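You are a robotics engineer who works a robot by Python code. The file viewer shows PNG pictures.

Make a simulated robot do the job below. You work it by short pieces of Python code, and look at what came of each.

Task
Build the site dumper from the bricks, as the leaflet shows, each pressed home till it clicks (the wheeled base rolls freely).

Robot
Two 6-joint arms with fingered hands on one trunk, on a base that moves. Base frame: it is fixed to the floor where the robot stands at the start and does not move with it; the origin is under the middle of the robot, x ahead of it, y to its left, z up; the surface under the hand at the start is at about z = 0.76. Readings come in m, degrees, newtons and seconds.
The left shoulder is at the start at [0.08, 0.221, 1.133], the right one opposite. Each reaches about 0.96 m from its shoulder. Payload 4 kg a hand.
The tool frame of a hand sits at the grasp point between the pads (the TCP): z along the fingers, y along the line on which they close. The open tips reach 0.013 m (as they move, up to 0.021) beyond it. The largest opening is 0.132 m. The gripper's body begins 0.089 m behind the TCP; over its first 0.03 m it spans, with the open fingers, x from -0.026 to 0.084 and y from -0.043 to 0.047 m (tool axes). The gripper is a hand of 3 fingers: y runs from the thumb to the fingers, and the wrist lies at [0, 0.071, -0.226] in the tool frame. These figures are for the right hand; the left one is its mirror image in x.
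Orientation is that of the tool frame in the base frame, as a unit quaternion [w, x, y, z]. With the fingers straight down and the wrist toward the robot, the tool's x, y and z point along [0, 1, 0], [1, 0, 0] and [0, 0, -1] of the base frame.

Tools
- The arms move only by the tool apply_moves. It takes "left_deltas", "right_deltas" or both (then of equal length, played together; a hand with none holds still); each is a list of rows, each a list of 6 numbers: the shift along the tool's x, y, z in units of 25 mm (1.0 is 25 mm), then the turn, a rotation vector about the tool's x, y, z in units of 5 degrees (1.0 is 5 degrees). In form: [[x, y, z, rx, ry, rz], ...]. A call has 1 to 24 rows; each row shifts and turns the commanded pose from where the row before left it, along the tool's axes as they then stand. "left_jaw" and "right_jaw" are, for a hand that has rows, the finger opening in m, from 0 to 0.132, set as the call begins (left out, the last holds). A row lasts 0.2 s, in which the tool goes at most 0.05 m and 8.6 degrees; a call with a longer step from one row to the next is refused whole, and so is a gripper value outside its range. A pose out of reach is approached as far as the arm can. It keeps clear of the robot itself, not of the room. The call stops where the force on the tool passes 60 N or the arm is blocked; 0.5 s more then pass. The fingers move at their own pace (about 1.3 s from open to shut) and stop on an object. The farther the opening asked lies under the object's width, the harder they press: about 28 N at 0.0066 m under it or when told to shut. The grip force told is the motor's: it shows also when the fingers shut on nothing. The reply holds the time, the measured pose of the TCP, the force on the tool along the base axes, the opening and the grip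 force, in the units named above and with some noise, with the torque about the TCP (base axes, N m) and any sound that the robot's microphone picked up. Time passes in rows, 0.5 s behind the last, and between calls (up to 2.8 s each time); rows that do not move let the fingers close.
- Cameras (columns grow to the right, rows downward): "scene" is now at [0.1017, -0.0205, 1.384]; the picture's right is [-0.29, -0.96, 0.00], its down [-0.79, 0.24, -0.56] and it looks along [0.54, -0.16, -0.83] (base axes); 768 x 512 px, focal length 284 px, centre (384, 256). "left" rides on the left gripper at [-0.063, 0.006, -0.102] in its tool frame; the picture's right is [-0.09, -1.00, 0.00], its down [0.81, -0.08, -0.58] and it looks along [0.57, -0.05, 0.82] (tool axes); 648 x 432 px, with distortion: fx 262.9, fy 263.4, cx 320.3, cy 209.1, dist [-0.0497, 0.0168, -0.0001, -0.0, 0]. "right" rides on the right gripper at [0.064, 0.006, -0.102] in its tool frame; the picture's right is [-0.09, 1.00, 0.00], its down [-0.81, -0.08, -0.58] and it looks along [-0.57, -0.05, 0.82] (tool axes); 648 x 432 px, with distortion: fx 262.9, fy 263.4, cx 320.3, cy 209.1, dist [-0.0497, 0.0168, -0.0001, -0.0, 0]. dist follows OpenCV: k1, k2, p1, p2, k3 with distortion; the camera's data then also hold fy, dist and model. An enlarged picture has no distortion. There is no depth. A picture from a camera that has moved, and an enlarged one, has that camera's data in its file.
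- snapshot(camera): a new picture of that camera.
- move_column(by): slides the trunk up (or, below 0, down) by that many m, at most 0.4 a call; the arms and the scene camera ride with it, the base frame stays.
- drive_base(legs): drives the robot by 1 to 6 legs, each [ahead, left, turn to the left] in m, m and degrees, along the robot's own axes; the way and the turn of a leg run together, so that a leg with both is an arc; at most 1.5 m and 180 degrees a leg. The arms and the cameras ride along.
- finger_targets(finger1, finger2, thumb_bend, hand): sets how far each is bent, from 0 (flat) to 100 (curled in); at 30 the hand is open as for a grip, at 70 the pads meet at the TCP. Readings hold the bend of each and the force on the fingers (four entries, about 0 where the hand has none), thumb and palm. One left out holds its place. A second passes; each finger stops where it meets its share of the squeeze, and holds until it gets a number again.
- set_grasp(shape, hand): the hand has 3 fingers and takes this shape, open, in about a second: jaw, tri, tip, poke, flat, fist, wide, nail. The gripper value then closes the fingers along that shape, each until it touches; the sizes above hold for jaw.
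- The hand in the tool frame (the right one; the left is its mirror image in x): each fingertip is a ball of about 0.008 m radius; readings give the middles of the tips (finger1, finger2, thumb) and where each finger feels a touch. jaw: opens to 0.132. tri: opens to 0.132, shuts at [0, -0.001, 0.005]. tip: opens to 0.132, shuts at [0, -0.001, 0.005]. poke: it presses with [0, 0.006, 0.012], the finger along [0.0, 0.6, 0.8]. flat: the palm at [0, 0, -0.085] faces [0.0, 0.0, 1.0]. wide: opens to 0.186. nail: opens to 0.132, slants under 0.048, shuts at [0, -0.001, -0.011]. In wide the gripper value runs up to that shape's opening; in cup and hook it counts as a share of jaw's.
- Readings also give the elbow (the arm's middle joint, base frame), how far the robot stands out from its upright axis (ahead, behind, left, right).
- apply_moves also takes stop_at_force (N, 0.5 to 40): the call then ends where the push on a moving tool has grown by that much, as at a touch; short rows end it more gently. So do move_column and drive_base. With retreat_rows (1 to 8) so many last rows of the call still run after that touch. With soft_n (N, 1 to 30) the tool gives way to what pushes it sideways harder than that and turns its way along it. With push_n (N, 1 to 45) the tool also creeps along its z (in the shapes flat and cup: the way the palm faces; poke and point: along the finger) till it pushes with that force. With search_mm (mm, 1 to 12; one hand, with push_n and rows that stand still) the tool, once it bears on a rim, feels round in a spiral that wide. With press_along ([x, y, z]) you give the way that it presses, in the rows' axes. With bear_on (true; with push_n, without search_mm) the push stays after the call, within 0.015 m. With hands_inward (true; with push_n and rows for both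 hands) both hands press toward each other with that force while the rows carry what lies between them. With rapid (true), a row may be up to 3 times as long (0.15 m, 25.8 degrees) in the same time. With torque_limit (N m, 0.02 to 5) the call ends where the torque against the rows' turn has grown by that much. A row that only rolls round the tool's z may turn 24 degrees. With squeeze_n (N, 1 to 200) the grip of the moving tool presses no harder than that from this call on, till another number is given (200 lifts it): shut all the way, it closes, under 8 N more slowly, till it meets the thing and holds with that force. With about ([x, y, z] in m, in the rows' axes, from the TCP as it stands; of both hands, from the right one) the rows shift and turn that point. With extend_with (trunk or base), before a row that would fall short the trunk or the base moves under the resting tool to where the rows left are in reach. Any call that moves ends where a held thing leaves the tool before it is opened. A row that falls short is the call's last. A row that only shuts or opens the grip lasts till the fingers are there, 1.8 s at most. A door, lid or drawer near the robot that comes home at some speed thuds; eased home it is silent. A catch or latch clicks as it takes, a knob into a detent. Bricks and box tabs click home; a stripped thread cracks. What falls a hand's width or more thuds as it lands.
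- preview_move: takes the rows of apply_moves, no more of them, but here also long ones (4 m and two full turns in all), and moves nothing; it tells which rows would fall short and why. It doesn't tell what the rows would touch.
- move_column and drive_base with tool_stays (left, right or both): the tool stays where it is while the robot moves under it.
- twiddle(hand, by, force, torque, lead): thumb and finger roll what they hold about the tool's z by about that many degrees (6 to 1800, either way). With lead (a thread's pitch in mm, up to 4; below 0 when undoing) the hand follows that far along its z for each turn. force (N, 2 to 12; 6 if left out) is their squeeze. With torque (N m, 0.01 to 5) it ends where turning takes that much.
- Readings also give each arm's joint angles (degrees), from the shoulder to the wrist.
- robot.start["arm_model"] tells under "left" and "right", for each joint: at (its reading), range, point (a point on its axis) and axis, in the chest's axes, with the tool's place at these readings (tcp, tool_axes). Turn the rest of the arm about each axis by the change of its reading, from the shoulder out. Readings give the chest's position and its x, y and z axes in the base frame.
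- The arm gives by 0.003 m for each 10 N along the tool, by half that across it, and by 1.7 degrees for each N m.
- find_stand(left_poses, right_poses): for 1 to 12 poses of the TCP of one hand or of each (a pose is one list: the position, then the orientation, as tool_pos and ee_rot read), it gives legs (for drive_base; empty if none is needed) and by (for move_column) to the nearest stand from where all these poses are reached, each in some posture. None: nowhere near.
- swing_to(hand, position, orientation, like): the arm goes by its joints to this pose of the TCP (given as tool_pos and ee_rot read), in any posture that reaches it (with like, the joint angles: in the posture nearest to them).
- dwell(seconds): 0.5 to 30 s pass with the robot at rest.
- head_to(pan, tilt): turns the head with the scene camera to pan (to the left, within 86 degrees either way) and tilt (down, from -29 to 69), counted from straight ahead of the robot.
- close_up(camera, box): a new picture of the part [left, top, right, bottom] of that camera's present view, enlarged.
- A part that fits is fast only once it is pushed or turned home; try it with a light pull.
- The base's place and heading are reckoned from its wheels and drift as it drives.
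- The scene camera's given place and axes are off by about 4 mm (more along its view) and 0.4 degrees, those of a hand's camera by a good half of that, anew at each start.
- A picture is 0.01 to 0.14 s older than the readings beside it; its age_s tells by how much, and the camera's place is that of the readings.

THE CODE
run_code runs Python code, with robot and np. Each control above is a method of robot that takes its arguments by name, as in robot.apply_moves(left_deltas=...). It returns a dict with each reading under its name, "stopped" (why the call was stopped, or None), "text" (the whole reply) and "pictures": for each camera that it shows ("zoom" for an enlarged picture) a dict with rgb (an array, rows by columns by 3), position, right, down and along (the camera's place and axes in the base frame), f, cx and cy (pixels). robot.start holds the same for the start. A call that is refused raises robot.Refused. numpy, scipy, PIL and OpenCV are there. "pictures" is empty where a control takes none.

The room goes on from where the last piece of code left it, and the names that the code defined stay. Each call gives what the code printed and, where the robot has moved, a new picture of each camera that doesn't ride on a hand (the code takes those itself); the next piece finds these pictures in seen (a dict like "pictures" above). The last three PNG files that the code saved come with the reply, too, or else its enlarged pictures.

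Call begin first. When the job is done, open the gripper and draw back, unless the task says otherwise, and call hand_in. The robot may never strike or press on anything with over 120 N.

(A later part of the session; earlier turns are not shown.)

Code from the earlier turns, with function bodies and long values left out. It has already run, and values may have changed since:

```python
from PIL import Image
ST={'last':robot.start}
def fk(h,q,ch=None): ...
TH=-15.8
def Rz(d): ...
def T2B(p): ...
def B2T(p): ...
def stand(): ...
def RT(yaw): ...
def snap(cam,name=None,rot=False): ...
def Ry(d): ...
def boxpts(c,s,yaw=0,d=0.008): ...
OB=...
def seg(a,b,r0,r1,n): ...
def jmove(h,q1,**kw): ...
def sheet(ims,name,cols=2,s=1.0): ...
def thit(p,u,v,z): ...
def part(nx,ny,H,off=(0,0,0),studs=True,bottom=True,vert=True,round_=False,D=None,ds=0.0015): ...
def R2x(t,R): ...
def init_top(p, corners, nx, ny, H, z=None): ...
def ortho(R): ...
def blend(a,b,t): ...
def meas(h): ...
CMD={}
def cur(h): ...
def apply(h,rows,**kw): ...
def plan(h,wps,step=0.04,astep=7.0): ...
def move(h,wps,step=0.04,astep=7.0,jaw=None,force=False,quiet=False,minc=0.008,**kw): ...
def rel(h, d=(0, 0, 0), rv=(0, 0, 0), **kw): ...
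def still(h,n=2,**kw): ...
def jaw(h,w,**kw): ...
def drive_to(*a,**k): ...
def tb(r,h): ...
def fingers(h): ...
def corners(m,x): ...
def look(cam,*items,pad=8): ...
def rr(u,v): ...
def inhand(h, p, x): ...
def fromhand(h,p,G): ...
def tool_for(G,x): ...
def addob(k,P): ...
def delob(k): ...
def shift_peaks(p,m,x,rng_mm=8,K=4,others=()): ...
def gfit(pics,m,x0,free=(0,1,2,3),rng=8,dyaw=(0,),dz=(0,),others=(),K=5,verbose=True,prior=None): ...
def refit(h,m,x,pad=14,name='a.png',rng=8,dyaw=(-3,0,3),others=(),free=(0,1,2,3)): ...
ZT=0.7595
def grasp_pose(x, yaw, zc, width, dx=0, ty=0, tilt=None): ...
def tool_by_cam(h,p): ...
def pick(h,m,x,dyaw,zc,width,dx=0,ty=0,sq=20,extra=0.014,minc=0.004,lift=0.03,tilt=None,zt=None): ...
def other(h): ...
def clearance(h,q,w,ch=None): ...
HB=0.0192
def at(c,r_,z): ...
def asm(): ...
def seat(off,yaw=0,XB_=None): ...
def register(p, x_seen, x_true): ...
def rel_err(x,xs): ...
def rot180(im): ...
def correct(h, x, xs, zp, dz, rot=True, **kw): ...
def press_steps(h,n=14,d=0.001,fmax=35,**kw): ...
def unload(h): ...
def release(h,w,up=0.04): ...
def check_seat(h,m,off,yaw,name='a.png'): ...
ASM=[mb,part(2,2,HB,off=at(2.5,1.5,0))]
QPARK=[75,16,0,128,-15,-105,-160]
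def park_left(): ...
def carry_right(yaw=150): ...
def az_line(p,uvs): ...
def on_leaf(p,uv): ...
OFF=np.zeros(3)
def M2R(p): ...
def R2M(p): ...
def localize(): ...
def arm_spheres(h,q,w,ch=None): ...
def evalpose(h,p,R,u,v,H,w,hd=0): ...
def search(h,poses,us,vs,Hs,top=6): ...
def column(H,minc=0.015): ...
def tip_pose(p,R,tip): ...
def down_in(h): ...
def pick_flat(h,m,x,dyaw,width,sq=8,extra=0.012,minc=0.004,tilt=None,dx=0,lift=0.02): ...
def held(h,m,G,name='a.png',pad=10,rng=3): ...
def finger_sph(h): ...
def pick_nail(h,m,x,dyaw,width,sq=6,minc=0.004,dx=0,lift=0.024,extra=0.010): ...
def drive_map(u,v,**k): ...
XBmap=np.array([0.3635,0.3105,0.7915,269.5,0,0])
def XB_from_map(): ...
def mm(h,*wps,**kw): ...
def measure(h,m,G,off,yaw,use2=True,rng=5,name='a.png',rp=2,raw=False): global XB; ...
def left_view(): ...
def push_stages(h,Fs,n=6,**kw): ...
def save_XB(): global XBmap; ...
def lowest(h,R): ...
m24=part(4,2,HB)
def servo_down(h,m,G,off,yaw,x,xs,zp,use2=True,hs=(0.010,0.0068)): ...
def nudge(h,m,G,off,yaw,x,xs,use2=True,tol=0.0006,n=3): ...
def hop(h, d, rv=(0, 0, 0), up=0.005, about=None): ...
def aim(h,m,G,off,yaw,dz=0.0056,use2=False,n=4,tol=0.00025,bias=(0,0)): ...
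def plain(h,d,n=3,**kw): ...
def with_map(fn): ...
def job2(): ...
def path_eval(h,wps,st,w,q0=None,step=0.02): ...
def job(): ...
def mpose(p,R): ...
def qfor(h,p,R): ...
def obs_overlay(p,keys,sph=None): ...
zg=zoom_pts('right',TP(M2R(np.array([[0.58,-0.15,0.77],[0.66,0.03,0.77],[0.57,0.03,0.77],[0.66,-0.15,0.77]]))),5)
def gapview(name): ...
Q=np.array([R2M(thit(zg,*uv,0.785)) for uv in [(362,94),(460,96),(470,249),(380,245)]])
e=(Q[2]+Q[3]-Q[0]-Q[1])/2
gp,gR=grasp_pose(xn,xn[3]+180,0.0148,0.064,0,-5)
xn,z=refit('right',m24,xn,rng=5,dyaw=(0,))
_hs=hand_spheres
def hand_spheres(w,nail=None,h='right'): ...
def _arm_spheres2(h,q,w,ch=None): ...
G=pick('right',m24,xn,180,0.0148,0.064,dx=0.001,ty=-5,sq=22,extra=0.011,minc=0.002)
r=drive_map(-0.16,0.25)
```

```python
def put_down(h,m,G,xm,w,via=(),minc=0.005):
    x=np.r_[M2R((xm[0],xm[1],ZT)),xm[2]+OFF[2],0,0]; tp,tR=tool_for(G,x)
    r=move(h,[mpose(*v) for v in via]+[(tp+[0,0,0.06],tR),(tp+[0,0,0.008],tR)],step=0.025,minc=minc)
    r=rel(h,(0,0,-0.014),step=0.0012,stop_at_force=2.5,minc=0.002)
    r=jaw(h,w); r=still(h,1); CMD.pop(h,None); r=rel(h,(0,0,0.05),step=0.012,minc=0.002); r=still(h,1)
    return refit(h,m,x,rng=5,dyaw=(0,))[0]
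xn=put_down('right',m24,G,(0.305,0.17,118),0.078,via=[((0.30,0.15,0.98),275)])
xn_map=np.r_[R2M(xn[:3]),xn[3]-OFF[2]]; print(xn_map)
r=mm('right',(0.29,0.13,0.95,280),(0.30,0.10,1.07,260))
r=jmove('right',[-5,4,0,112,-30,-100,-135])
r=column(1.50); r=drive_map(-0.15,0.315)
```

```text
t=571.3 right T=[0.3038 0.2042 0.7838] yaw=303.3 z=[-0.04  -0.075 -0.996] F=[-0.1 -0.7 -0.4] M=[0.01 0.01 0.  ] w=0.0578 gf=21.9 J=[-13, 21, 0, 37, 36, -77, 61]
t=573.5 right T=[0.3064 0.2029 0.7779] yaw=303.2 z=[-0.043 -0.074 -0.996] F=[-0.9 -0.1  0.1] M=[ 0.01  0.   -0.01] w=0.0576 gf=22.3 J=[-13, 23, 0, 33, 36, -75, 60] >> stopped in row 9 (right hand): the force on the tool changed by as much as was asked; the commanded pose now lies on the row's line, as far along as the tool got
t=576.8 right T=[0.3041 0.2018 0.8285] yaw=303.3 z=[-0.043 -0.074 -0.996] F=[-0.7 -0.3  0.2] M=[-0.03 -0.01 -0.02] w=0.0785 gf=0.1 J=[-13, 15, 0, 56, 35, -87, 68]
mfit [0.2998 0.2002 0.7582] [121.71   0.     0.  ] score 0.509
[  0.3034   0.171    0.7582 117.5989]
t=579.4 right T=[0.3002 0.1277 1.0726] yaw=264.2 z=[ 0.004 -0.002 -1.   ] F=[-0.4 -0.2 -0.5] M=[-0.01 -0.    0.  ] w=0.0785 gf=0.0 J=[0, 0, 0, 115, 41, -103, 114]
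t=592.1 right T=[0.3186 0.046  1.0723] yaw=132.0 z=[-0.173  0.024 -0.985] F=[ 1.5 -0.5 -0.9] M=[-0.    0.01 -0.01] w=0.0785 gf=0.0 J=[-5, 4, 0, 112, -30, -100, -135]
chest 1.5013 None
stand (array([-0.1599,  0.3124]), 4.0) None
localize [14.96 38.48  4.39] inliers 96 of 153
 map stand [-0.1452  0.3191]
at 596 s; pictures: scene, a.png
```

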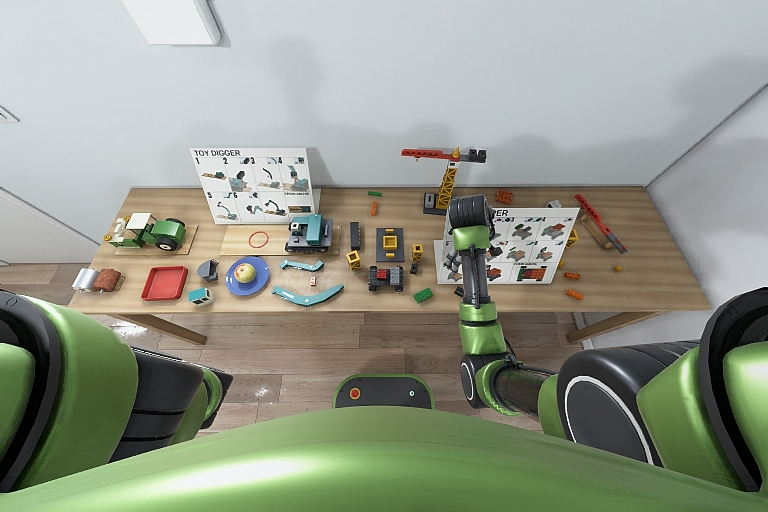

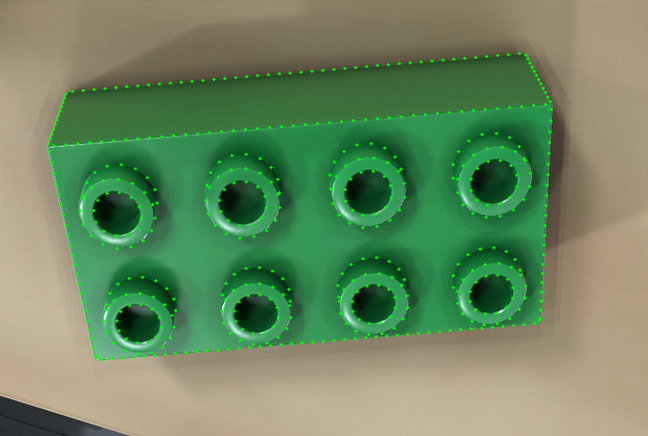

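```python
def centre(h,m,x,gp_fn,n=2,tol=0.0008,minc=0.002):
    for k in range(n+1):
        r=still(h,1); x,z=refit(h,m,x,rng=4,dyaw=(0,),name='a.png'); gp,gR=gp_fn(x); tp,tR=tool_by_cam(h,z); d=B2T(gp)-tp
        print(' centre err mm',np.round(d*1e3,1))
        if k==n or np.hypot(d[0],d[1])<tol: break
        r=rel(h,(d[0],d[1],0),minc=minc,quiet=True)
    return x
def pick(h,m,x,dyaw,zc,width,dx=0,ty=0,sq=22,extra=0.014,minc=0.004,lift=0.03,tilt=None):
    fn=lambda x: grasp_pose(x,x[3]+dyaw,zc,width,dx,ty,tilt)
    gp,gR=fn(x); r=move(h,[(gp+[0,0,0.03],gR)],jaw=width+extra,minc=minc,quiet=True,step=0.02); r=still(h)
    x,z=refit(h,m,x,rng=6,dyaw=(-2,0,2))
    gp,gR=fn(x); tp,tR=tool_by_cam(h,z); d=B2T(gp)-tp; p,R=cur(h); tgt=np.r_[(p+T2B(d))[:2],gp[2]]
    r=move(h,[(tgt+[0,0,0.02],gR),(tgt,gR)],step=0.004,stop_at_force=3,minc=minc)
    if r['stopped']: return None
    x=centre(h,m,x,fn,minc=min(minc,0.002))
    r=jaw(h,0.0,squeeze_n=sq); r=still(h); tb(r,h); fingers(h)
    z=look(h,(m,x)); x=gfit([z],m,x,free=range(6),rng=3,K=3,verbose=False); G=inhand(h,z,x)
    r=rel(h,(0,0,lift),step=0.008,minc=min(minc,0.002)); r=still(h,1)
    G,x,z=held(h,m,G,'b.png'); return G
xn=np.r_[M2R(xn_map[:3]),xn_map[3]+OFF[2],0,0]; xn[2]=ZT
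r=mm('right',(0.30,0.17,0.92,125),(0.303,0.171,0.84,118))
G=pick('right',m24,xn,0,0.015,0.064,dx=0.0005)
```

```text
t=597.6 right T=[0.2995 0.199  0.843 ] yaw=122.7 z=[-0.    -0.004 -1.   ] F=[0.2 0.2 0.5] M=[-0.02  0.    0.01] w=0.0785 gf=0.0 J=[-22, -2, 0, 89, -40, -84, -93]
mfit [0.299  0.1984 0.7597] [121.87   0.     0.  ] score 0.517
t=601.3 right T=[0.3004 0.1974 0.7774] yaw=121.7 z=[-0.013  0.019 -1.   ] F=[ 0.1 -0.9  0.3] M=[0.03 0.04 0.  ] w=0.0785 gf=0.1 J=[-21, 1, 0, 75, -40, -75, -86]
mfit [0.2981 0.1994 0.7594] [121.82   0.     0.  ] score 0.516
 centre err mm [-1.8  0.3  1.7]
mfit [0.2983 0.1985 0.7606] [121.77   0.     0.  ] score 0.516
 centre err mm [-0.6  0.6  0.9]
mfit [0.2994 0.1985 0.7597] [121.72   0.     0.  ] score 0.518
 centre err mm [ 1.  -1.2  1.2]
t=605.2 right T=[0.297  0.2002 0.7787] yaw=121.7 z=[-0.013  0.019 -1.   ] F=[ 0.7 -0.3  0.3] M=[-0.02 -0.02  0.01] w=0.0581 gf=22.2 J=[-22, 0, 0, 75, -40, -75, -86]
  tips [[0.0124, 0.0377, 0.0048], [-0.0113, 0.0377, 0.0048], [0.0, -0.0379, 0.0032]] forces [10.5, 10.6, 0.0, 0.1, 21.0, 0.1] touch [[0.012, 0.0336, 0.0045], [-0.0119, 0.0331, 0.005], [0.0008, -0.0308, 0.0029]]
t=606.5 right T=[0.2977 0.1978 0.8086] yaw=121.7 z=[-0.013  0.019 -1.   ] F=[-0.4 -0.8 -0.6] M=[-0.02  0.02  0.01] w=0.0581 gf=21.8 J=[-21, -1, 0, 82, -39, -79, -89]
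mfit [0.2976 0.2002 0.7907] [121.62  -0.26  -0.68] score 0.531
 in hand [-0.001   0.0013  0.0169] up [ 0.011  0.032 -0.999] X [-0.003  0.999  0.032]
at 607 s; pictures: scene, a.png, b.png
```

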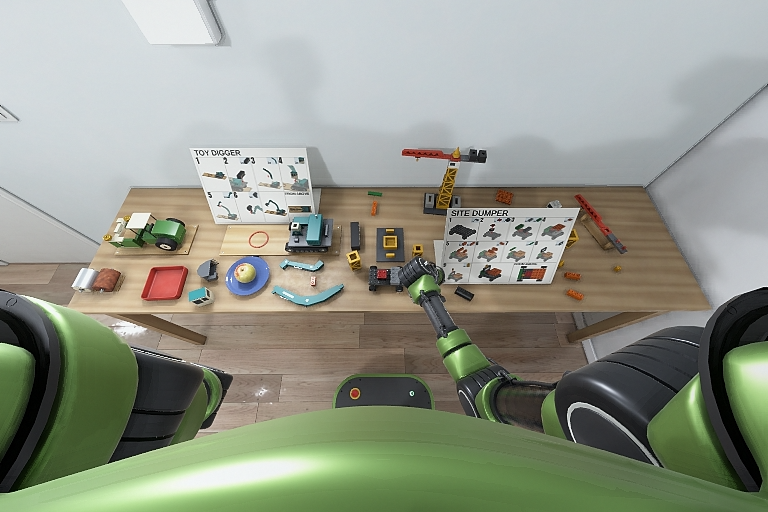

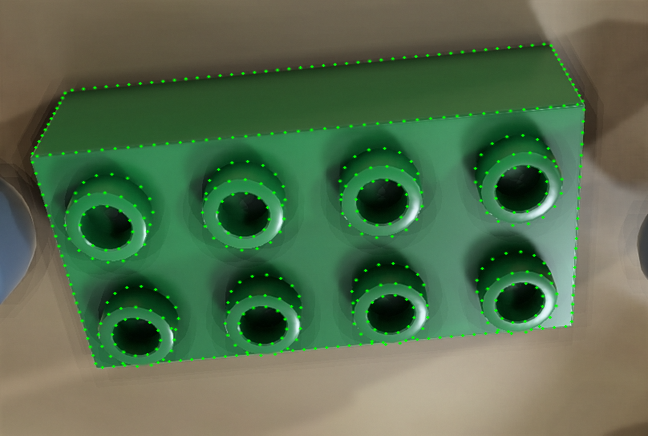

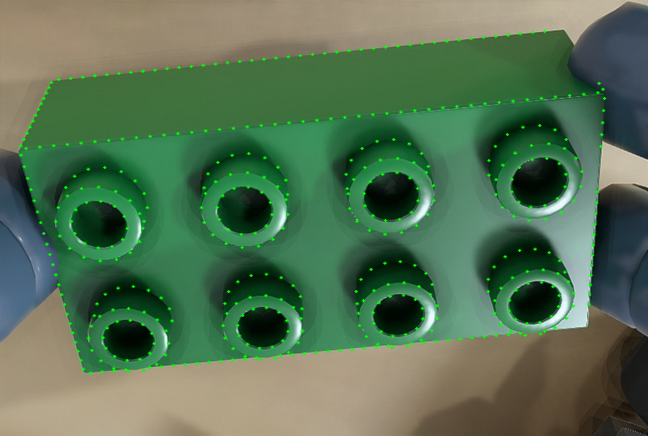

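```python
def left_view(dv=0):
    ST['d2']=np.zeros(6)
    return mm('left',(0.22,0.78,1.05,RT(252)@Ry(10)),(0.28,0.55+dv,0.92,RT(220)@Ry(22)),(0.29,0.48+dv,0.86,RT(215)@Ry(25)))
oN=at(0.5,1.5,0)
r=rel('right',(0,0,0.075))
XB=XB_from_map(); xs=seat(oN,-90); tp,tR=tool_for(G,xs)
r=move('right',[(tp+[0,0,0.07],tR),(tp+[0,0,0.04]+T2B((0,0.003,0)),tR)],step=0.025)
r=left_view(0.025); r=still('right',1)
G,x,xs,zp=measure('right',m24,G,oN,-90,rng=7)
```

```text
t=607.9 right T=[0.2975 0.1977 0.8803] yaw=121.7 z=[-0.013  0.019 -1.   ] F=[ 0.3 -0.8  0.7] M=[ 0.01 -0.02  0.02] w=0.0581 gf=22.3 J=[-21, -3, 0, 96, -38, -89, -97]
t=610.6 right T=[0.3496 0.388  0.8517] yaw=183.0 z=[-0.035 -0.004 -0.999] F=[-0.1 -0.  -0.5] M=[-0.03  0.01 -0.03] w=0.0581 gf=22.2 J=[-35, 12, 0, 74, -26, -56, -135]
t=614.8 left T=[0.2586 0.531  0.8603] yaw=219.6 z=[ 0.272 -0.322 -0.907] F=[-0.1 -0.1  0.2] M=[0.01 0.   0.  ] w=0.1319 gf=0.0 J=[1, -21, 0, 105, -10, -38, -131]
mfit [0.3547 0.3364 0.7908] [272.59   0.24  -0.16] score 0.566
 one view : d mm [-5.18  4.51 42.83] rot [0.17 0.16 0.39] score 0.533
mfit [0.3564 0.3389 0.7916] [272.89  -0.05   0.22] score 0.487
 two views: d mm [-5.2   4.41 43.05] rot [0.25 0.17 0.4 ]
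at 615 s; pictures: scene, a.png
```

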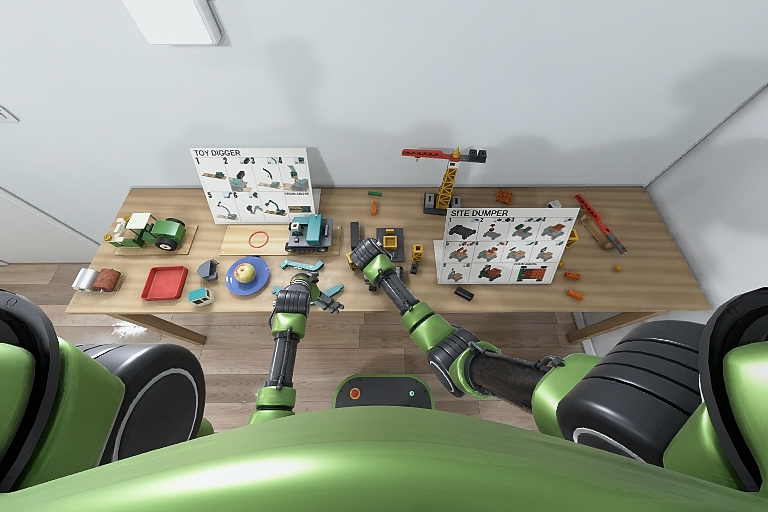

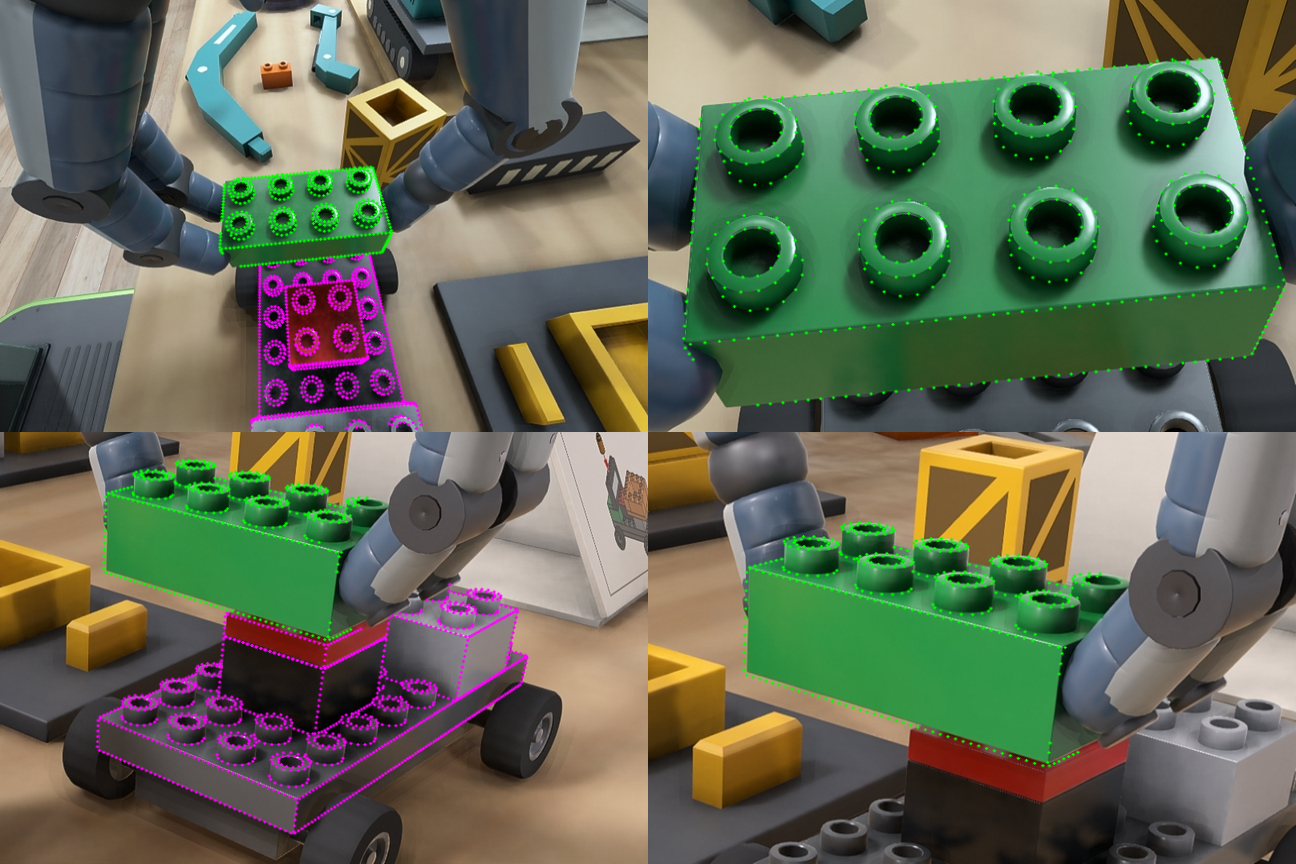

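```python
d,rv=rel_err(x,xs)
r=rel('right',(-d[0],0.002-d[1],-0.008),(0,0,-rv[2]),quiet=True)
r=rel('right',(0,0,0.012-d[2]+0.008),step=0.004,stop_at_force=3,minc=0.002); r=still('right')
G,x,xs,zp=aim('right',m24,G,oN,-90,use2=True,n=5,tol=0.0003,bias=(0,0.0001))
sheet(ST['raw'],'a.png')
```

```text
t=617.8 right T=[0.3543 0.3849 0.8216] yaw=182.6 z=[-0.027 -0.007 -1.   ] F=[ 0.1  0.7 -0.8] M=[ 0.03 -0.01 -0.01] w=0.0581 gf=21.5 J=[-35, 14, 0, 66, -28, -51, -131]
mfit [0.3552 0.3362 0.7934] [272.48   0.03   0.08] score 0.577
 one view : d mm [ 0.98  1.81 12.35] rot [-0.14 -0.24 -0.01] score 0.527
mfit [0.3569 0.3381 0.7913] [272.78  -0.16   0.29] score 0.484
 two views: d mm [ 0.98  1.71 12.56] rot [-0.03 -0.3  -0.01]
mfit [0.3546 0.3373 0.7916] [272.54   0.08   0.06] score 0.571
 one view : d mm [0.32 1.11 4.87] rot [ 0.01 -0.34 -0.06] score 0.538
mfit [0.3557 0.3397 0.792 ] [272.85   0.25   0.21] score 0.526
 two views: d mm [0.25 1.11 4.85] rot [ 0.06 -0.14 -0.01]
mfit [0.3543 0.3357 0.7918] [272.61   0.08  -0.04] score 0.572
 one view : d mm [0.01 0.68 5.74] rot [-0.02 -0.09 -0.06] score 0.543
mfit [0.3559 0.3393 0.7919] [272.85   0.22   0.18] score 0.516
 two views: d mm [-0.04  0.69  5.68] rot [-0.03  0.04 -0.02]
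mfit [0.3544 0.3356 0.7918] [272.6    0.04  -0.07] score 0.568
 one view : d mm [0.32 0.73 5.35] rot [ 0.02 -0.06 -0.04] score 0.538
mfit [0.3559 0.3391 0.7919] [272.89   0.24   0.16] score 0.519
 two views: d mm [0.28 0.78 5.26] rot [ 0.02  0.06 -0.02]
mfit [0.3546 0.3357 0.7927] [272.57  -0.01   0.13] score 0.572
 one view : d mm [0.87 0.66 5.67] rot [-0.02 -0.11 -0.08] score 0.539
mfit [0.3561 0.3385 0.7918] [272.87   0.21   0.14] score 0.500
 two views: d mm [0.82 0.69 5.6 ] rot [-0.06  0.04 -0.03]
mfit [0.3547 0.3363 0.7932] [272.5    0.     0.07] score 0.574
 one view : d mm [-1.16 -0.15  7.09] rot [-0.05 -0.12 -0.07] score 0.541
mfit [0.3559 0.3384 0.7918] [272.8    0.22   0.23] score 0.517
 two views: d mm [-1.2  -0.14  7.08] rot [-0.01  0.   -0.04]
at 628 s; pictures: scene, a.png
```

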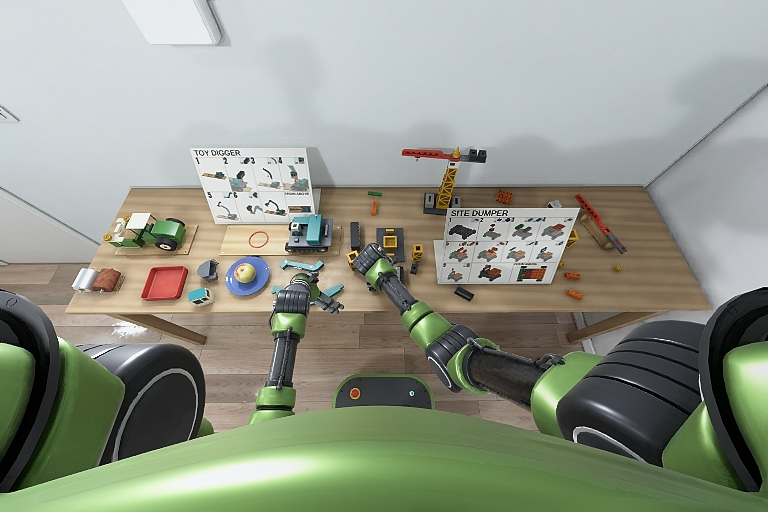

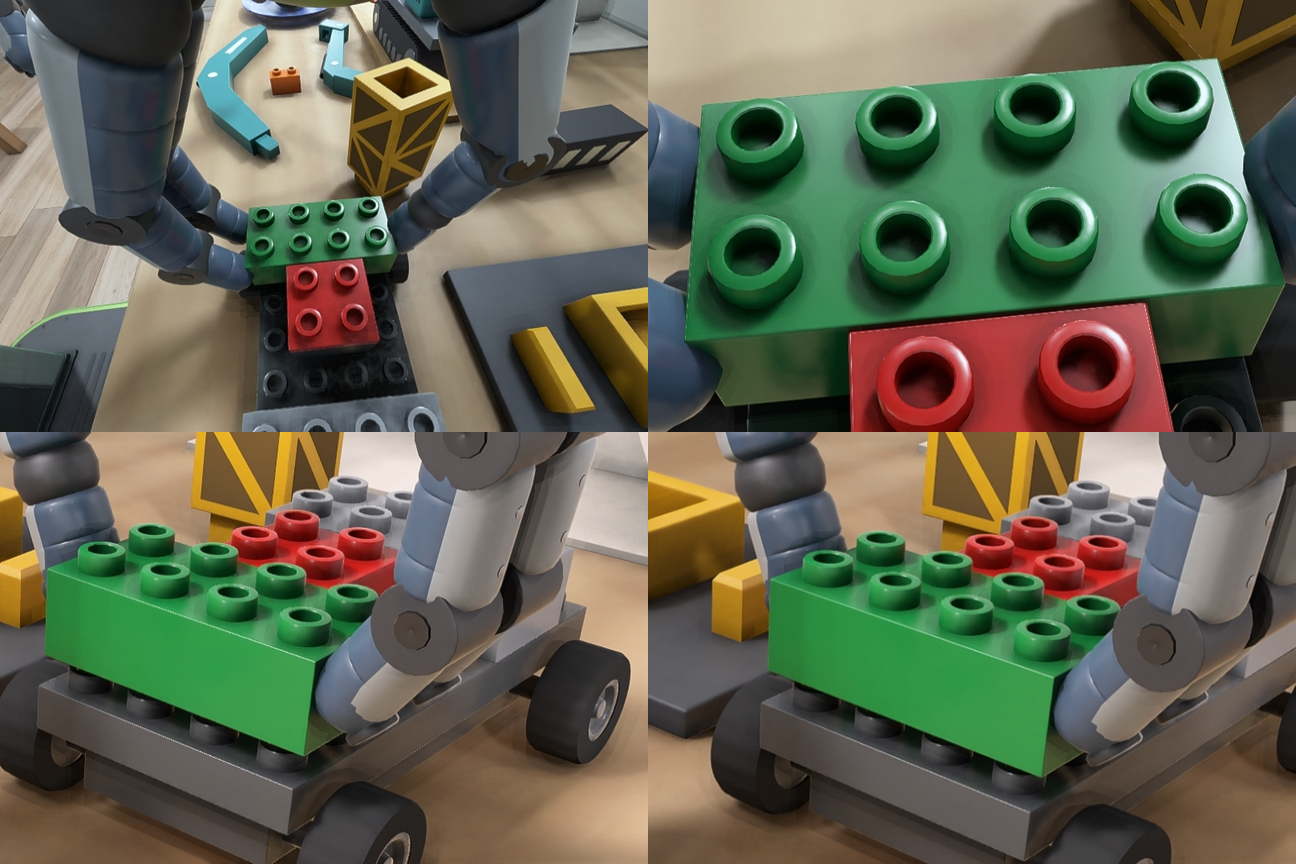

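```python
r=plain('right',(0.0009,0,-0.0042),n=4)
G,x,xs,zp=measure('right',m24,G,oN,-90,rng=2,raw=True)
```

```text
t=629.3 right T=[0.3547 0.3828 0.8128] yaw=182.6 z=[-0.027 -0.007 -1.   ] F=[-0.5  0.3  2.9] M=[0.01 0.   0.  ] w=0.0581 gf=21.2 J=[-34, 14, 0, 65, -29, -50, -131]
mfit [0.3535 0.3359 0.7915] [272.41   0.03   0.07] score 0.568
 one view : d mm [-0.1   0.38  3.39] rot [ 0.4  -0.21 -0.  ] score 0.513
mfit [0.3555 0.3384 0.7919] [272.86   0.25   0.24] score 0.526
 two views: d mm [-0.16  0.34  3.42] rot [ 0.35 -0.03  0.06]
at 629 s; pictures: scene, a.png
```

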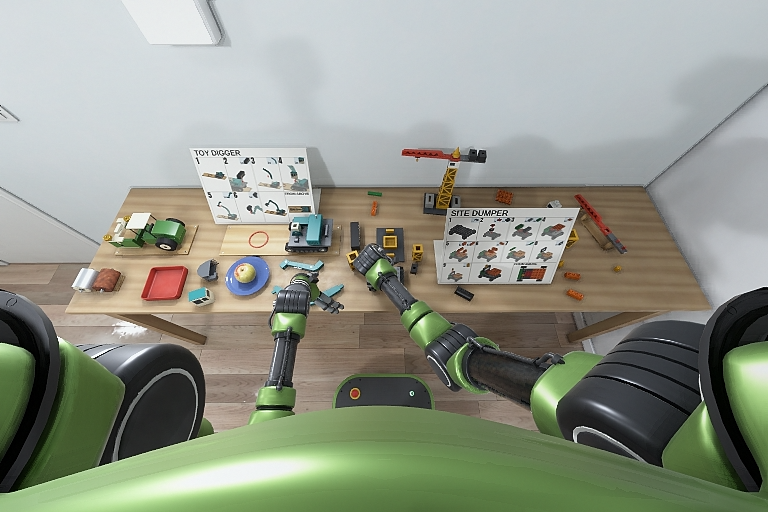

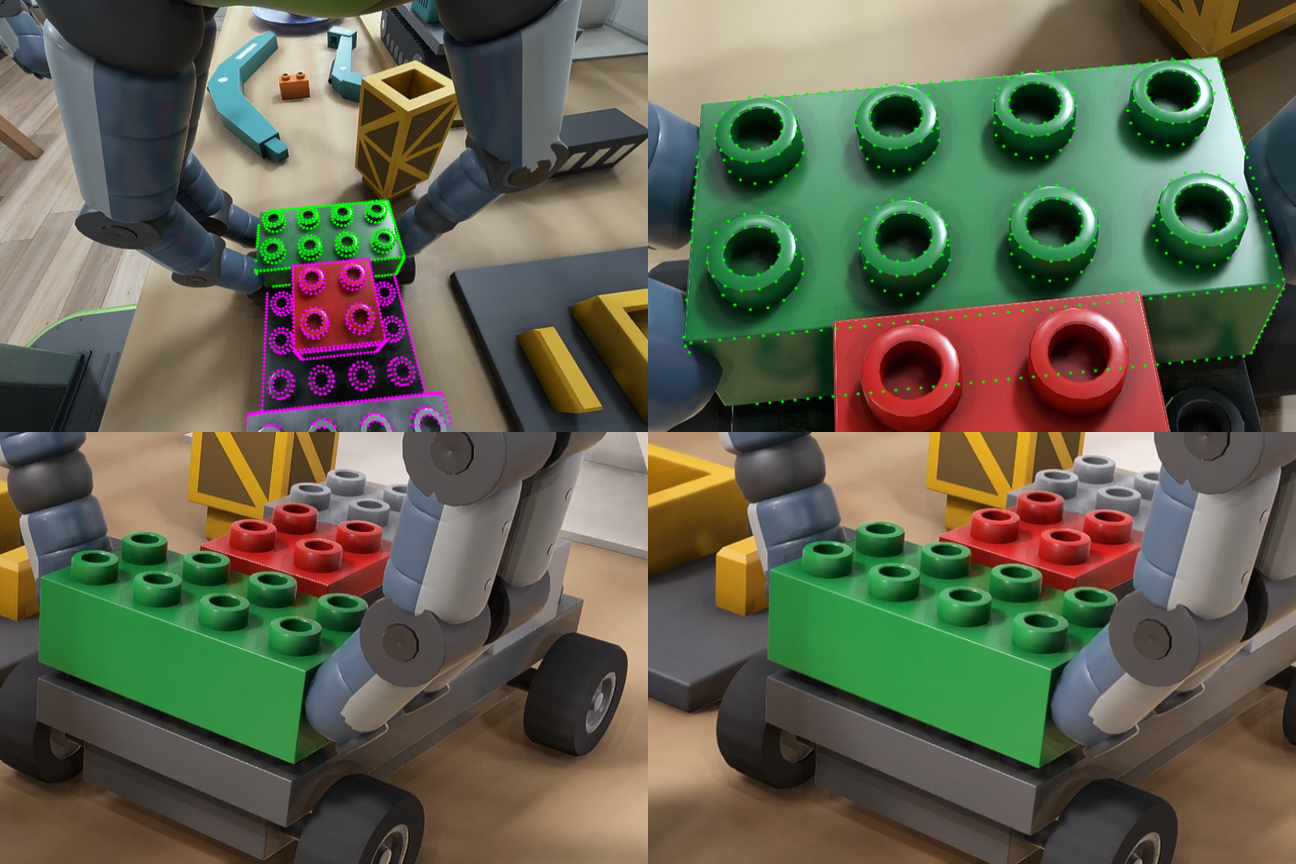

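```python
r=jaw('right',0.0,squeeze_n=30)
r=push_stages('right',(8,15))
G,x,xs,zp=measure('right',m24,G,oN,-90,rng=3,raw=True,name=None)
if abs(XB[4])<1.5:
    r=push_stages('right',(21,25,28))
    G,x,xs,zp=measure('right',m24,G,oN,-90,rng=3,raw=True)
else: sheet(ST['raw'],'a.png')
```

```text
t=631.4 right T=[0.3545 0.382  0.8124] yaw=182.6 z=[-0.028 -0.005 -1.   ] F=[-1.6 -0.6  8.3] M=[0.03 0.07 0.01] w=0.0577 gf=27.9 J=[-34, 14, 0, 64, -29, -49, -131]
  tips [[0.0124, 0.0377, 0.0048], [-0.0113, 0.0377, 0.0048], [0.0001, -0.036, 0.0028]] forces [14.0, 14.7, 0.0, 0.0, 26.9, 0.1] touch [[0.012, 0.0331, 0.005], [-0.012, 0.033, 0.0047], [0.0005, -0.031, 0.0026]]
t=632.9 right T=[0.3544 0.3831 0.811 ] yaw=182.6 z=[-0.025 -0.004 -1.   ] F=[-3.5  0.2 14.8] M=[ 0.03  0.06 -0.01] w=0.058 gf=28.3 J=[-34, 14, 0, 64, -29, -49, -130]
  tips [[0.0124, 0.0377, 0.0048], [-0.0113, 0.0377, 0.0048], [0.0001, -0.036, 0.0028]] forces [15.4, 15.1, 0.1, 0.0, 27.0, 0.1] touch [[0.0124, 0.0335, 0.0047], [-0.0121, 0.0333, 0.0036], [-0.0004, -0.0305, 0.0033]]
mfit [0.3547 0.3379 0.7927] [272.58   0.01   0.05] score 0.570
 one view : d mm [-0.09  0.3   2.86] rot [1.2  0.08 0.06] score 0.523
mfit [0.3547 0.3397 0.7929] [272.79   0.17   0.24] score 0.533
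 two views: d mm [-0.12  0.34  2.82] rot [1.26 0.17 0.06]
t=634.5 right T=[0.3541 0.3848 0.8066] yaw=182.6 z=[-0.026 -0.001 -1.   ] F=[-1.6 -0.  19.7] M=[0.02 0.16 0.01] w=0.0585 gf=28.2 J=[-34, 15, 0, 62, -29, -48, -130]
  tips [[0.0116, 0.0393, 0.0052], [-0.0119, 0.0388, 0.0037], [0.0008, -0.0354, 0.003]] forces [15.8, 16.0, 0.1, 0.1, 29.2, 0.0] touch [[0.0118, 0.0332, 0.0044], [-0.0116, 0.0333, 0.004], [0.0003, -0.0305, 0.0029]]
t=635.8 right T=[0.3561 0.3844 0.8077] yaw=182.6 z=[-0.028 -0.002 -1.   ] F=[-4.1 -0.4 24. ] M=[-0.02  0.25 -0.01] w=0.0586 gf=28.1 J=[-34, 15, 0, 62, -29, -48, -130] >> heard: click
  tips [[0.0116, 0.0393, 0.0052], [-0.0119, 0.0388, 0.0037], [0.0008, -0.0354, 0.003]] forces [16.0, 16.3, 0.1, 0.0, 29.0, 0.1] touch [[0.0116, 0.0345, 0.0035], [-0.0121, 0.0347, 0.0042], [-0.0001, -0.0293, 0.0028]]
mfit [0.3544 0.3376 0.7918] [272.46  -0.03   0.05] score 0.565
 one view : d mm [-0.11  0.29 -0.04] rot [ 0.42 -0.07  0.08] score 0.520
mfit [0.3559 0.3396 0.7926] [272.75   0.01   0.42] score 0.514
 two views: d mm [-0.07  0.27 -0.12] rot [ 0.3  -0.23  0.03]
at 636 s; pictures: scene, a.png
```

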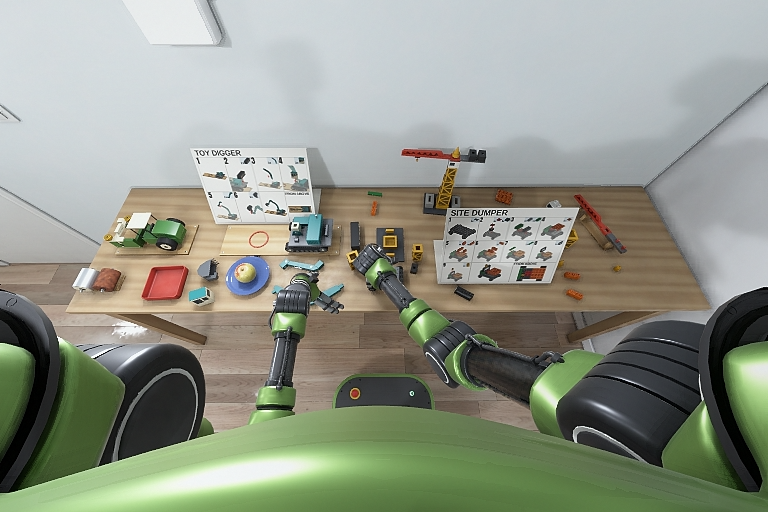

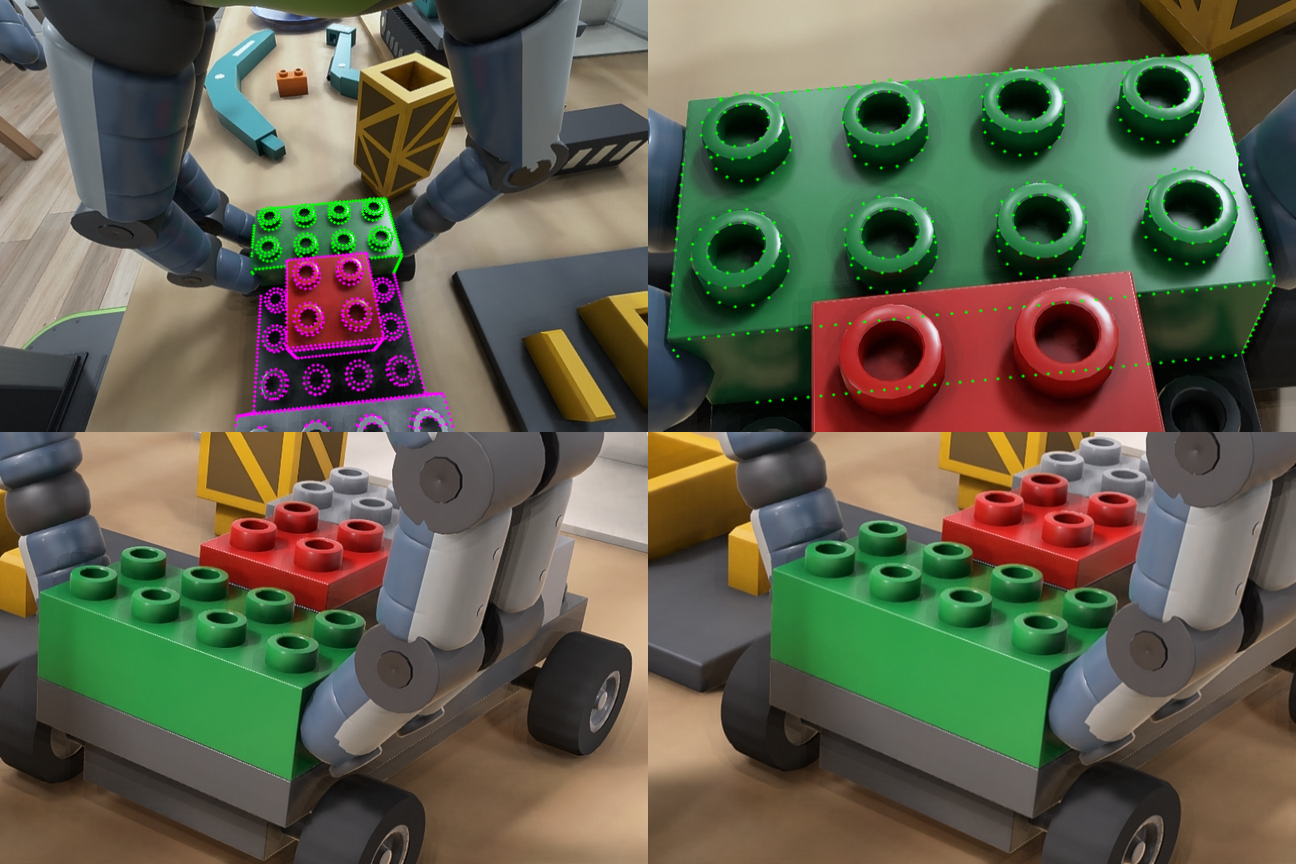

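```python
r=release('right',0.078,0.08)
ASM.append(part(2,4,HB,off=oN)); save_XB()
print(r['text'] if isinstance(r,dict) else r)
print(oN, XBmap)
```

```text
t=637.8 right T=[0.3559 0.3821 0.8079] yaw=182.6 z=[-0.029 -0.006 -1.   ] F=[ 1.7 -0.7  1.1] M=[-0.02  0.05  0.01] w=0.0584 gf=27.8 J=[-34, 14, 0, 64, -29, -49, -130]
t=642.5 right T=[0.3549 0.3807 0.8877] yaw=182.6 z=[-0.029 -0.006 -1.   ] F=[0.3 0.7 0.8] M=[0.   0.   0.01] w=0.0785 gf=0.0 J=[-34, 11, 0, 81, -25, -62, -138]
XBmap [  0.3695   0.3049   0.7918 268.0706   0.       0.    ]
clock: 643.0
left_tool_pos: [0.3933, 0.4403, 0.8598]
left_ee_rot: [0.116, 0.818, -0.533, 0.182]
left_contact_force: [-0.3, -0.4, -0.4]
left_mean force: [-0.44, -0.02, -0.35]
left_moment: [0.03, 0.01, 0.01]
left_grip_width: 0.1319
left_grasp_force: 0.0
left_shape: jaw
left_bend: [30.0, 30.0, 30.0]
left_finger forces: [0.0, 0.1, 0.0, 0.1, 0.0, 0.0]
left_fingertips: [[-0.0123, 0.0735, 0.0047], [0.0119, 0.074, 0.005], [0.0001, -0.0748, 0.0032]]
left_joint angles: [0.6, -20.7, 0.0, 104.8, -9.7, -38.5, -130.8]
left_elbow: [-0.0438, 0.5596, 1.1391]
right_tool_pos: [0.4453, 0.2701, 0.888]
right_ee_rot: [-0.011, -0.621, 0.784, 0.01]
right_contact_force: [-0.4, -0.2, 0.4]
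right_mean force: [-0.36, 0.09, 0.09]
right_moment: [-0.01, -0.04, 0.01]
right_grip_width: 0.0785
right_grasp_force: 0.0
right_shape: jaw
right_bend: [46.0, 46.0, 46.0]
right_finger forces: [0.0, 0.0, 0.1, 0.1, 0.0, 0.0]
right_fingertips: [[0.0119, 0.0473, 0.0048], [-0.0118, 0.0467, 0.0049], [-0.0001, -0.0478, 0.0036]]
right_joint angles: [-34.5, 11.2, 0.0, 81.0, -24.7, -61.9, -138.2]
right_elbow: [0.0638, 0.1522, 1.1406]
right joints allow a turn about the tool's z of: [110.0, -20.0]
trunk travel left (down, up): [-0.754, 0.086]
robot x, y, heading: [-0.0688, 0.3442, -11.8]
stands out: [0.596, 0.29, 0.297, 0.32]
chest position: [-0.0682, 0.3444, 1.5029]
chest axes: [[0.9793, -0.2025, -0.0015], [0.2025, 0.9793, -0.0006], [0.0016, 0.0003, 1.0]]
head pan, tilt: [0.0, 62.0]
[-0.048  0.     0.   ] [  0.3695   0.3049   0.7918 268.0706   0.       0.    ]
at 643 s; pictures: scene
```

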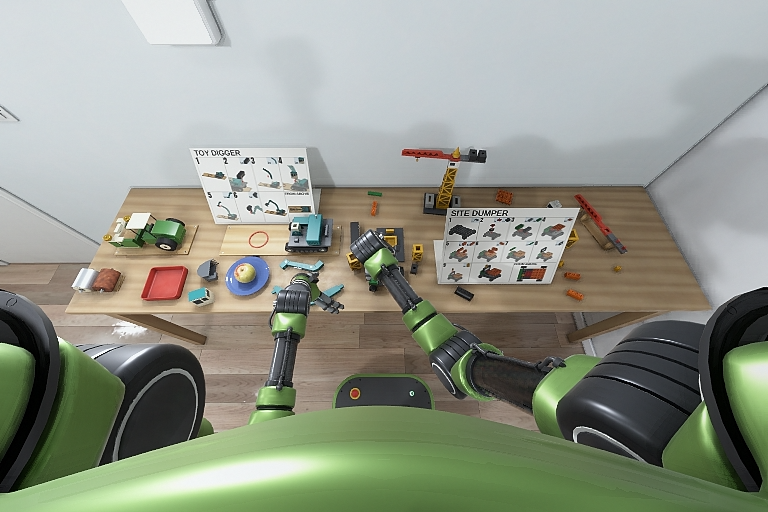

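```python
import inspect
names=[k for k,v in list(globals().items()) if inspect.isfunction(v)]
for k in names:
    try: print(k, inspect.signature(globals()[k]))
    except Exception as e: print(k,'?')
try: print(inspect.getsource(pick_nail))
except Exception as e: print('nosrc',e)
snap('left','l',True); snap('right','r',True)
```

```text
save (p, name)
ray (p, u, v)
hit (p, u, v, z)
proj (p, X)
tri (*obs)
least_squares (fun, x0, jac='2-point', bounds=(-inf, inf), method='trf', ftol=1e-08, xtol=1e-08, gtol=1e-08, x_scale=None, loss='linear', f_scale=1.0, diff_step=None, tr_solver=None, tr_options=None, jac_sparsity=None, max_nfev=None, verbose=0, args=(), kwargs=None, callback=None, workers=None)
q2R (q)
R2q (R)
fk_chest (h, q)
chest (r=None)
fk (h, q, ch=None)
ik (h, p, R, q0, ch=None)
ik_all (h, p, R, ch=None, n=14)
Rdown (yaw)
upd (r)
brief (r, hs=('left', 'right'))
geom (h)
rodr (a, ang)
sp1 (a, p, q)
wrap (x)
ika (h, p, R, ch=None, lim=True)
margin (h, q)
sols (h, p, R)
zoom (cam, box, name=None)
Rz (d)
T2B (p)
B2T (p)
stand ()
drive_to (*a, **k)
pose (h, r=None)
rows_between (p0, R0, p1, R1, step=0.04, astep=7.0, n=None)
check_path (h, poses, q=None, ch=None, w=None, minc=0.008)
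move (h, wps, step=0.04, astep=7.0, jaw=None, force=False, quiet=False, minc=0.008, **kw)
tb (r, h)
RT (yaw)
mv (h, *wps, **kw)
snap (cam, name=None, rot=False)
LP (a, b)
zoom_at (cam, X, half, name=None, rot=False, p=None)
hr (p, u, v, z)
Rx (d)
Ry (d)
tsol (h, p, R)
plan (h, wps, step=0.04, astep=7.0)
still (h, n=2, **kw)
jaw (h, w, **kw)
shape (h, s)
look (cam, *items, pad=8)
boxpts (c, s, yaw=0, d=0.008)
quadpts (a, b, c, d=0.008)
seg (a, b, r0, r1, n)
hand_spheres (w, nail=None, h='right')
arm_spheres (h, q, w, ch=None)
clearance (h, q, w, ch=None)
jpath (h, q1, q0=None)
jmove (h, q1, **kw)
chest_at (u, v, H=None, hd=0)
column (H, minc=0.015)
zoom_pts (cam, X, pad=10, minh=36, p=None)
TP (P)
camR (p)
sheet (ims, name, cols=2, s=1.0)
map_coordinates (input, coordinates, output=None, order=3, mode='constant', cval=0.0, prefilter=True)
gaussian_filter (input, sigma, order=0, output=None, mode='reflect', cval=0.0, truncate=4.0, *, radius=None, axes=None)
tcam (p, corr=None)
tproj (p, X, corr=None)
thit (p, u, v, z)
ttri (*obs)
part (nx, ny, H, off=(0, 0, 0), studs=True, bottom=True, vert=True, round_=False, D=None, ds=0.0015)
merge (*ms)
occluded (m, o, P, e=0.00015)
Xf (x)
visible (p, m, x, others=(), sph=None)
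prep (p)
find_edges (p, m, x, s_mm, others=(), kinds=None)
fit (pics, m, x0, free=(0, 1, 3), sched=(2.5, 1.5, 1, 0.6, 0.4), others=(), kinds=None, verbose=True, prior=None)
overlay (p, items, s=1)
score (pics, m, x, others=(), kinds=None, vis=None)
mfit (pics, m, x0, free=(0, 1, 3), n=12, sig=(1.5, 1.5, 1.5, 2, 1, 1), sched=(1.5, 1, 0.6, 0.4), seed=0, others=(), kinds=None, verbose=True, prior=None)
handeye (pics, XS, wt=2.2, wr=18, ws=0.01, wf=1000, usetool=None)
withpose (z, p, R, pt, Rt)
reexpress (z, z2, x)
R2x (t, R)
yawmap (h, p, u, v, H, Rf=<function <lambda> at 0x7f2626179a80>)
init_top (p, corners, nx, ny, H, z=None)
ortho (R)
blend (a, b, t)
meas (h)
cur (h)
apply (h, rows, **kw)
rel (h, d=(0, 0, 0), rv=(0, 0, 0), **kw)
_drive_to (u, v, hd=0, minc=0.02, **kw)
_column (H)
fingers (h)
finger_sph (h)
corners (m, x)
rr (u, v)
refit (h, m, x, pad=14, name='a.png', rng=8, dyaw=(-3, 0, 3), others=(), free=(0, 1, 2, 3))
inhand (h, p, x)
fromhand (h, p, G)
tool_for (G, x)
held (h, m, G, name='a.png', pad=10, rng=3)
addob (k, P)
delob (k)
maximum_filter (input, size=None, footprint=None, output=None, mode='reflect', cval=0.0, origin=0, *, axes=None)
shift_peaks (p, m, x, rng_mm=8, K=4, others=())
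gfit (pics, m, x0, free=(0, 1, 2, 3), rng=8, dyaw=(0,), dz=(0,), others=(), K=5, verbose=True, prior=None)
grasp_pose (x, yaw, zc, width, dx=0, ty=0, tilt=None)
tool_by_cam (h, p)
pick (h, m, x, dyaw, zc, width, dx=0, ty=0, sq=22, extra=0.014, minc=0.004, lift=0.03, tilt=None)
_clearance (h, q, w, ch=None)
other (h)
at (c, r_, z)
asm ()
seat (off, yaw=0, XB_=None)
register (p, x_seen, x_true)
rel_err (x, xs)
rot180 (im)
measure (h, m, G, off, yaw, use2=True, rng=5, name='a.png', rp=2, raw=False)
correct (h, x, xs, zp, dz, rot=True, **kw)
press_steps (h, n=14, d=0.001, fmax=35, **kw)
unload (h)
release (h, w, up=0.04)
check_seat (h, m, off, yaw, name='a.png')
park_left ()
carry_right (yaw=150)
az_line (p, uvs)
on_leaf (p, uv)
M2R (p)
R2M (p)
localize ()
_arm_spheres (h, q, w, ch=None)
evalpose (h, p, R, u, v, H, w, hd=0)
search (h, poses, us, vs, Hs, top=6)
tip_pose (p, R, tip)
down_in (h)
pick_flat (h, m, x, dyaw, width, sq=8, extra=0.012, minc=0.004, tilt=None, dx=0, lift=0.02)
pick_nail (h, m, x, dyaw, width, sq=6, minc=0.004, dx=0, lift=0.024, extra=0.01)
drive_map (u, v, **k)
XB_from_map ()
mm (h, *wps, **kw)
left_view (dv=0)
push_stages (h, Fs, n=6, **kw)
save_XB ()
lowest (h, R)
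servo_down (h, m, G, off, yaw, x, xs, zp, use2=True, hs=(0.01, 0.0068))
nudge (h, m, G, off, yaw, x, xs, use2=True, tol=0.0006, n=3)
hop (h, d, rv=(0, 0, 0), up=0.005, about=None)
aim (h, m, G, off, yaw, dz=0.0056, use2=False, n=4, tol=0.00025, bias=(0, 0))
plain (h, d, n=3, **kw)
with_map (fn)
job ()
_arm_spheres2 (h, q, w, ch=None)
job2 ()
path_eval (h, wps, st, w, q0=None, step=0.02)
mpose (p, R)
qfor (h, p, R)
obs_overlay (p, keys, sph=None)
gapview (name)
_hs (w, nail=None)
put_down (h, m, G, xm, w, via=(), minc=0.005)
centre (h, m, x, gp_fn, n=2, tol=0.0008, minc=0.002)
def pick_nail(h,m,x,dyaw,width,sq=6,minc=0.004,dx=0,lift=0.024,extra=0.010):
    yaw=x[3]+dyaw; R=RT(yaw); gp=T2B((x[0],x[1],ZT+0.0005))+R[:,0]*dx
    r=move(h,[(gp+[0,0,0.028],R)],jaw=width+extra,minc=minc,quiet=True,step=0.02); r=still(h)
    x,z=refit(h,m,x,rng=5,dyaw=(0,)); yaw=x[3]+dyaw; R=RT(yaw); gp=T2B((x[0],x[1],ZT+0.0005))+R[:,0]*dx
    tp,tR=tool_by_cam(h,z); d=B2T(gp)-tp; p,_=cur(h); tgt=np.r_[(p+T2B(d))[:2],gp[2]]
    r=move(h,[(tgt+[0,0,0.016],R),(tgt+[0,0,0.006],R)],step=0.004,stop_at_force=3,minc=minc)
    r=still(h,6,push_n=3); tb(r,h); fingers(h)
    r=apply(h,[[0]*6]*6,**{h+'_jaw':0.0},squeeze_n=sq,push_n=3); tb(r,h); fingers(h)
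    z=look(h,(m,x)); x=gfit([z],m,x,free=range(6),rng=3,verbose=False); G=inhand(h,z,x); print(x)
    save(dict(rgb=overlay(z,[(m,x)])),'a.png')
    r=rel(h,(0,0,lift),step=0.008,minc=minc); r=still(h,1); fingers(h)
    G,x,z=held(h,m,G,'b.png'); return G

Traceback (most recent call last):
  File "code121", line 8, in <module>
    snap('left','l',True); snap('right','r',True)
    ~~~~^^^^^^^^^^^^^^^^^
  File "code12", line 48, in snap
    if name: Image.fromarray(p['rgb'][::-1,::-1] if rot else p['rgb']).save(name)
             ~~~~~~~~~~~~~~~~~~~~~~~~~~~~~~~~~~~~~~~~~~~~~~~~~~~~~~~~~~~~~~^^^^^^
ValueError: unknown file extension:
at 643 s; pictures: none, as the robot has not moved
```

```python
snap('left','l.png',True); snap('right','r.png',True)
```

```text
at 643 s; pictures: l.png, r.png
```

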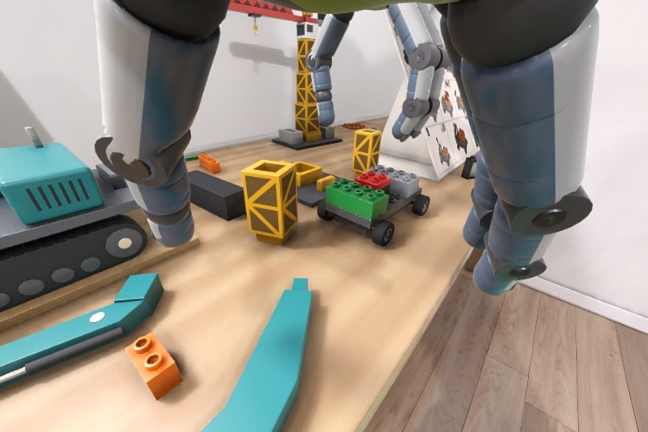

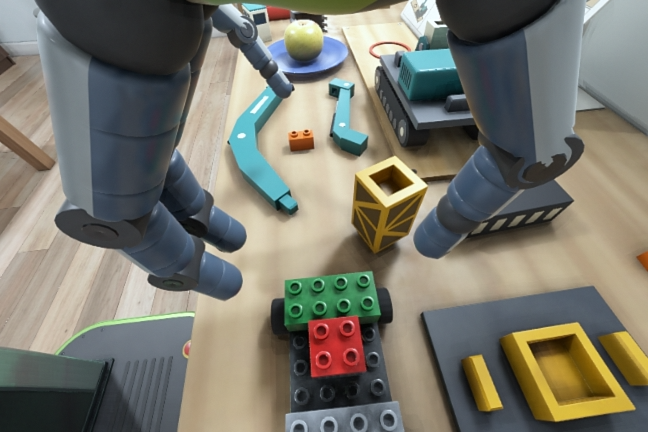

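```python
z=robot.close_up(camera='scene',box=[430,195,590,295])
Image.fromarray(z['pictures']['zoom']['rgb']).save('a.png')
print(z['pictures']['zoom']['rgb'].shape)
import os; print(sorted(os.listdir('.')))
print(OFF, stand(), list(OB.keys()))
```

```text
(512, 768, 3)
['.link', '.mark', '.new', '.shown', 'a.png', 'b.png', 'c.png', 'l.png', 'now.json', 'pics', 'printed.txt', 'r.png']
[0.015  0.0385 4.3874] (array([-0.1599,  0.3125]), 4.0) ['leaflet', 'crane', 'dleaf', 'digger', 'mast1', 'mast2', 'mast3', 'cw', 'cab', 'jib', 'apple', 'window', 'gcw2', 'gcw1']
at 643 s; pictures: a.png
```

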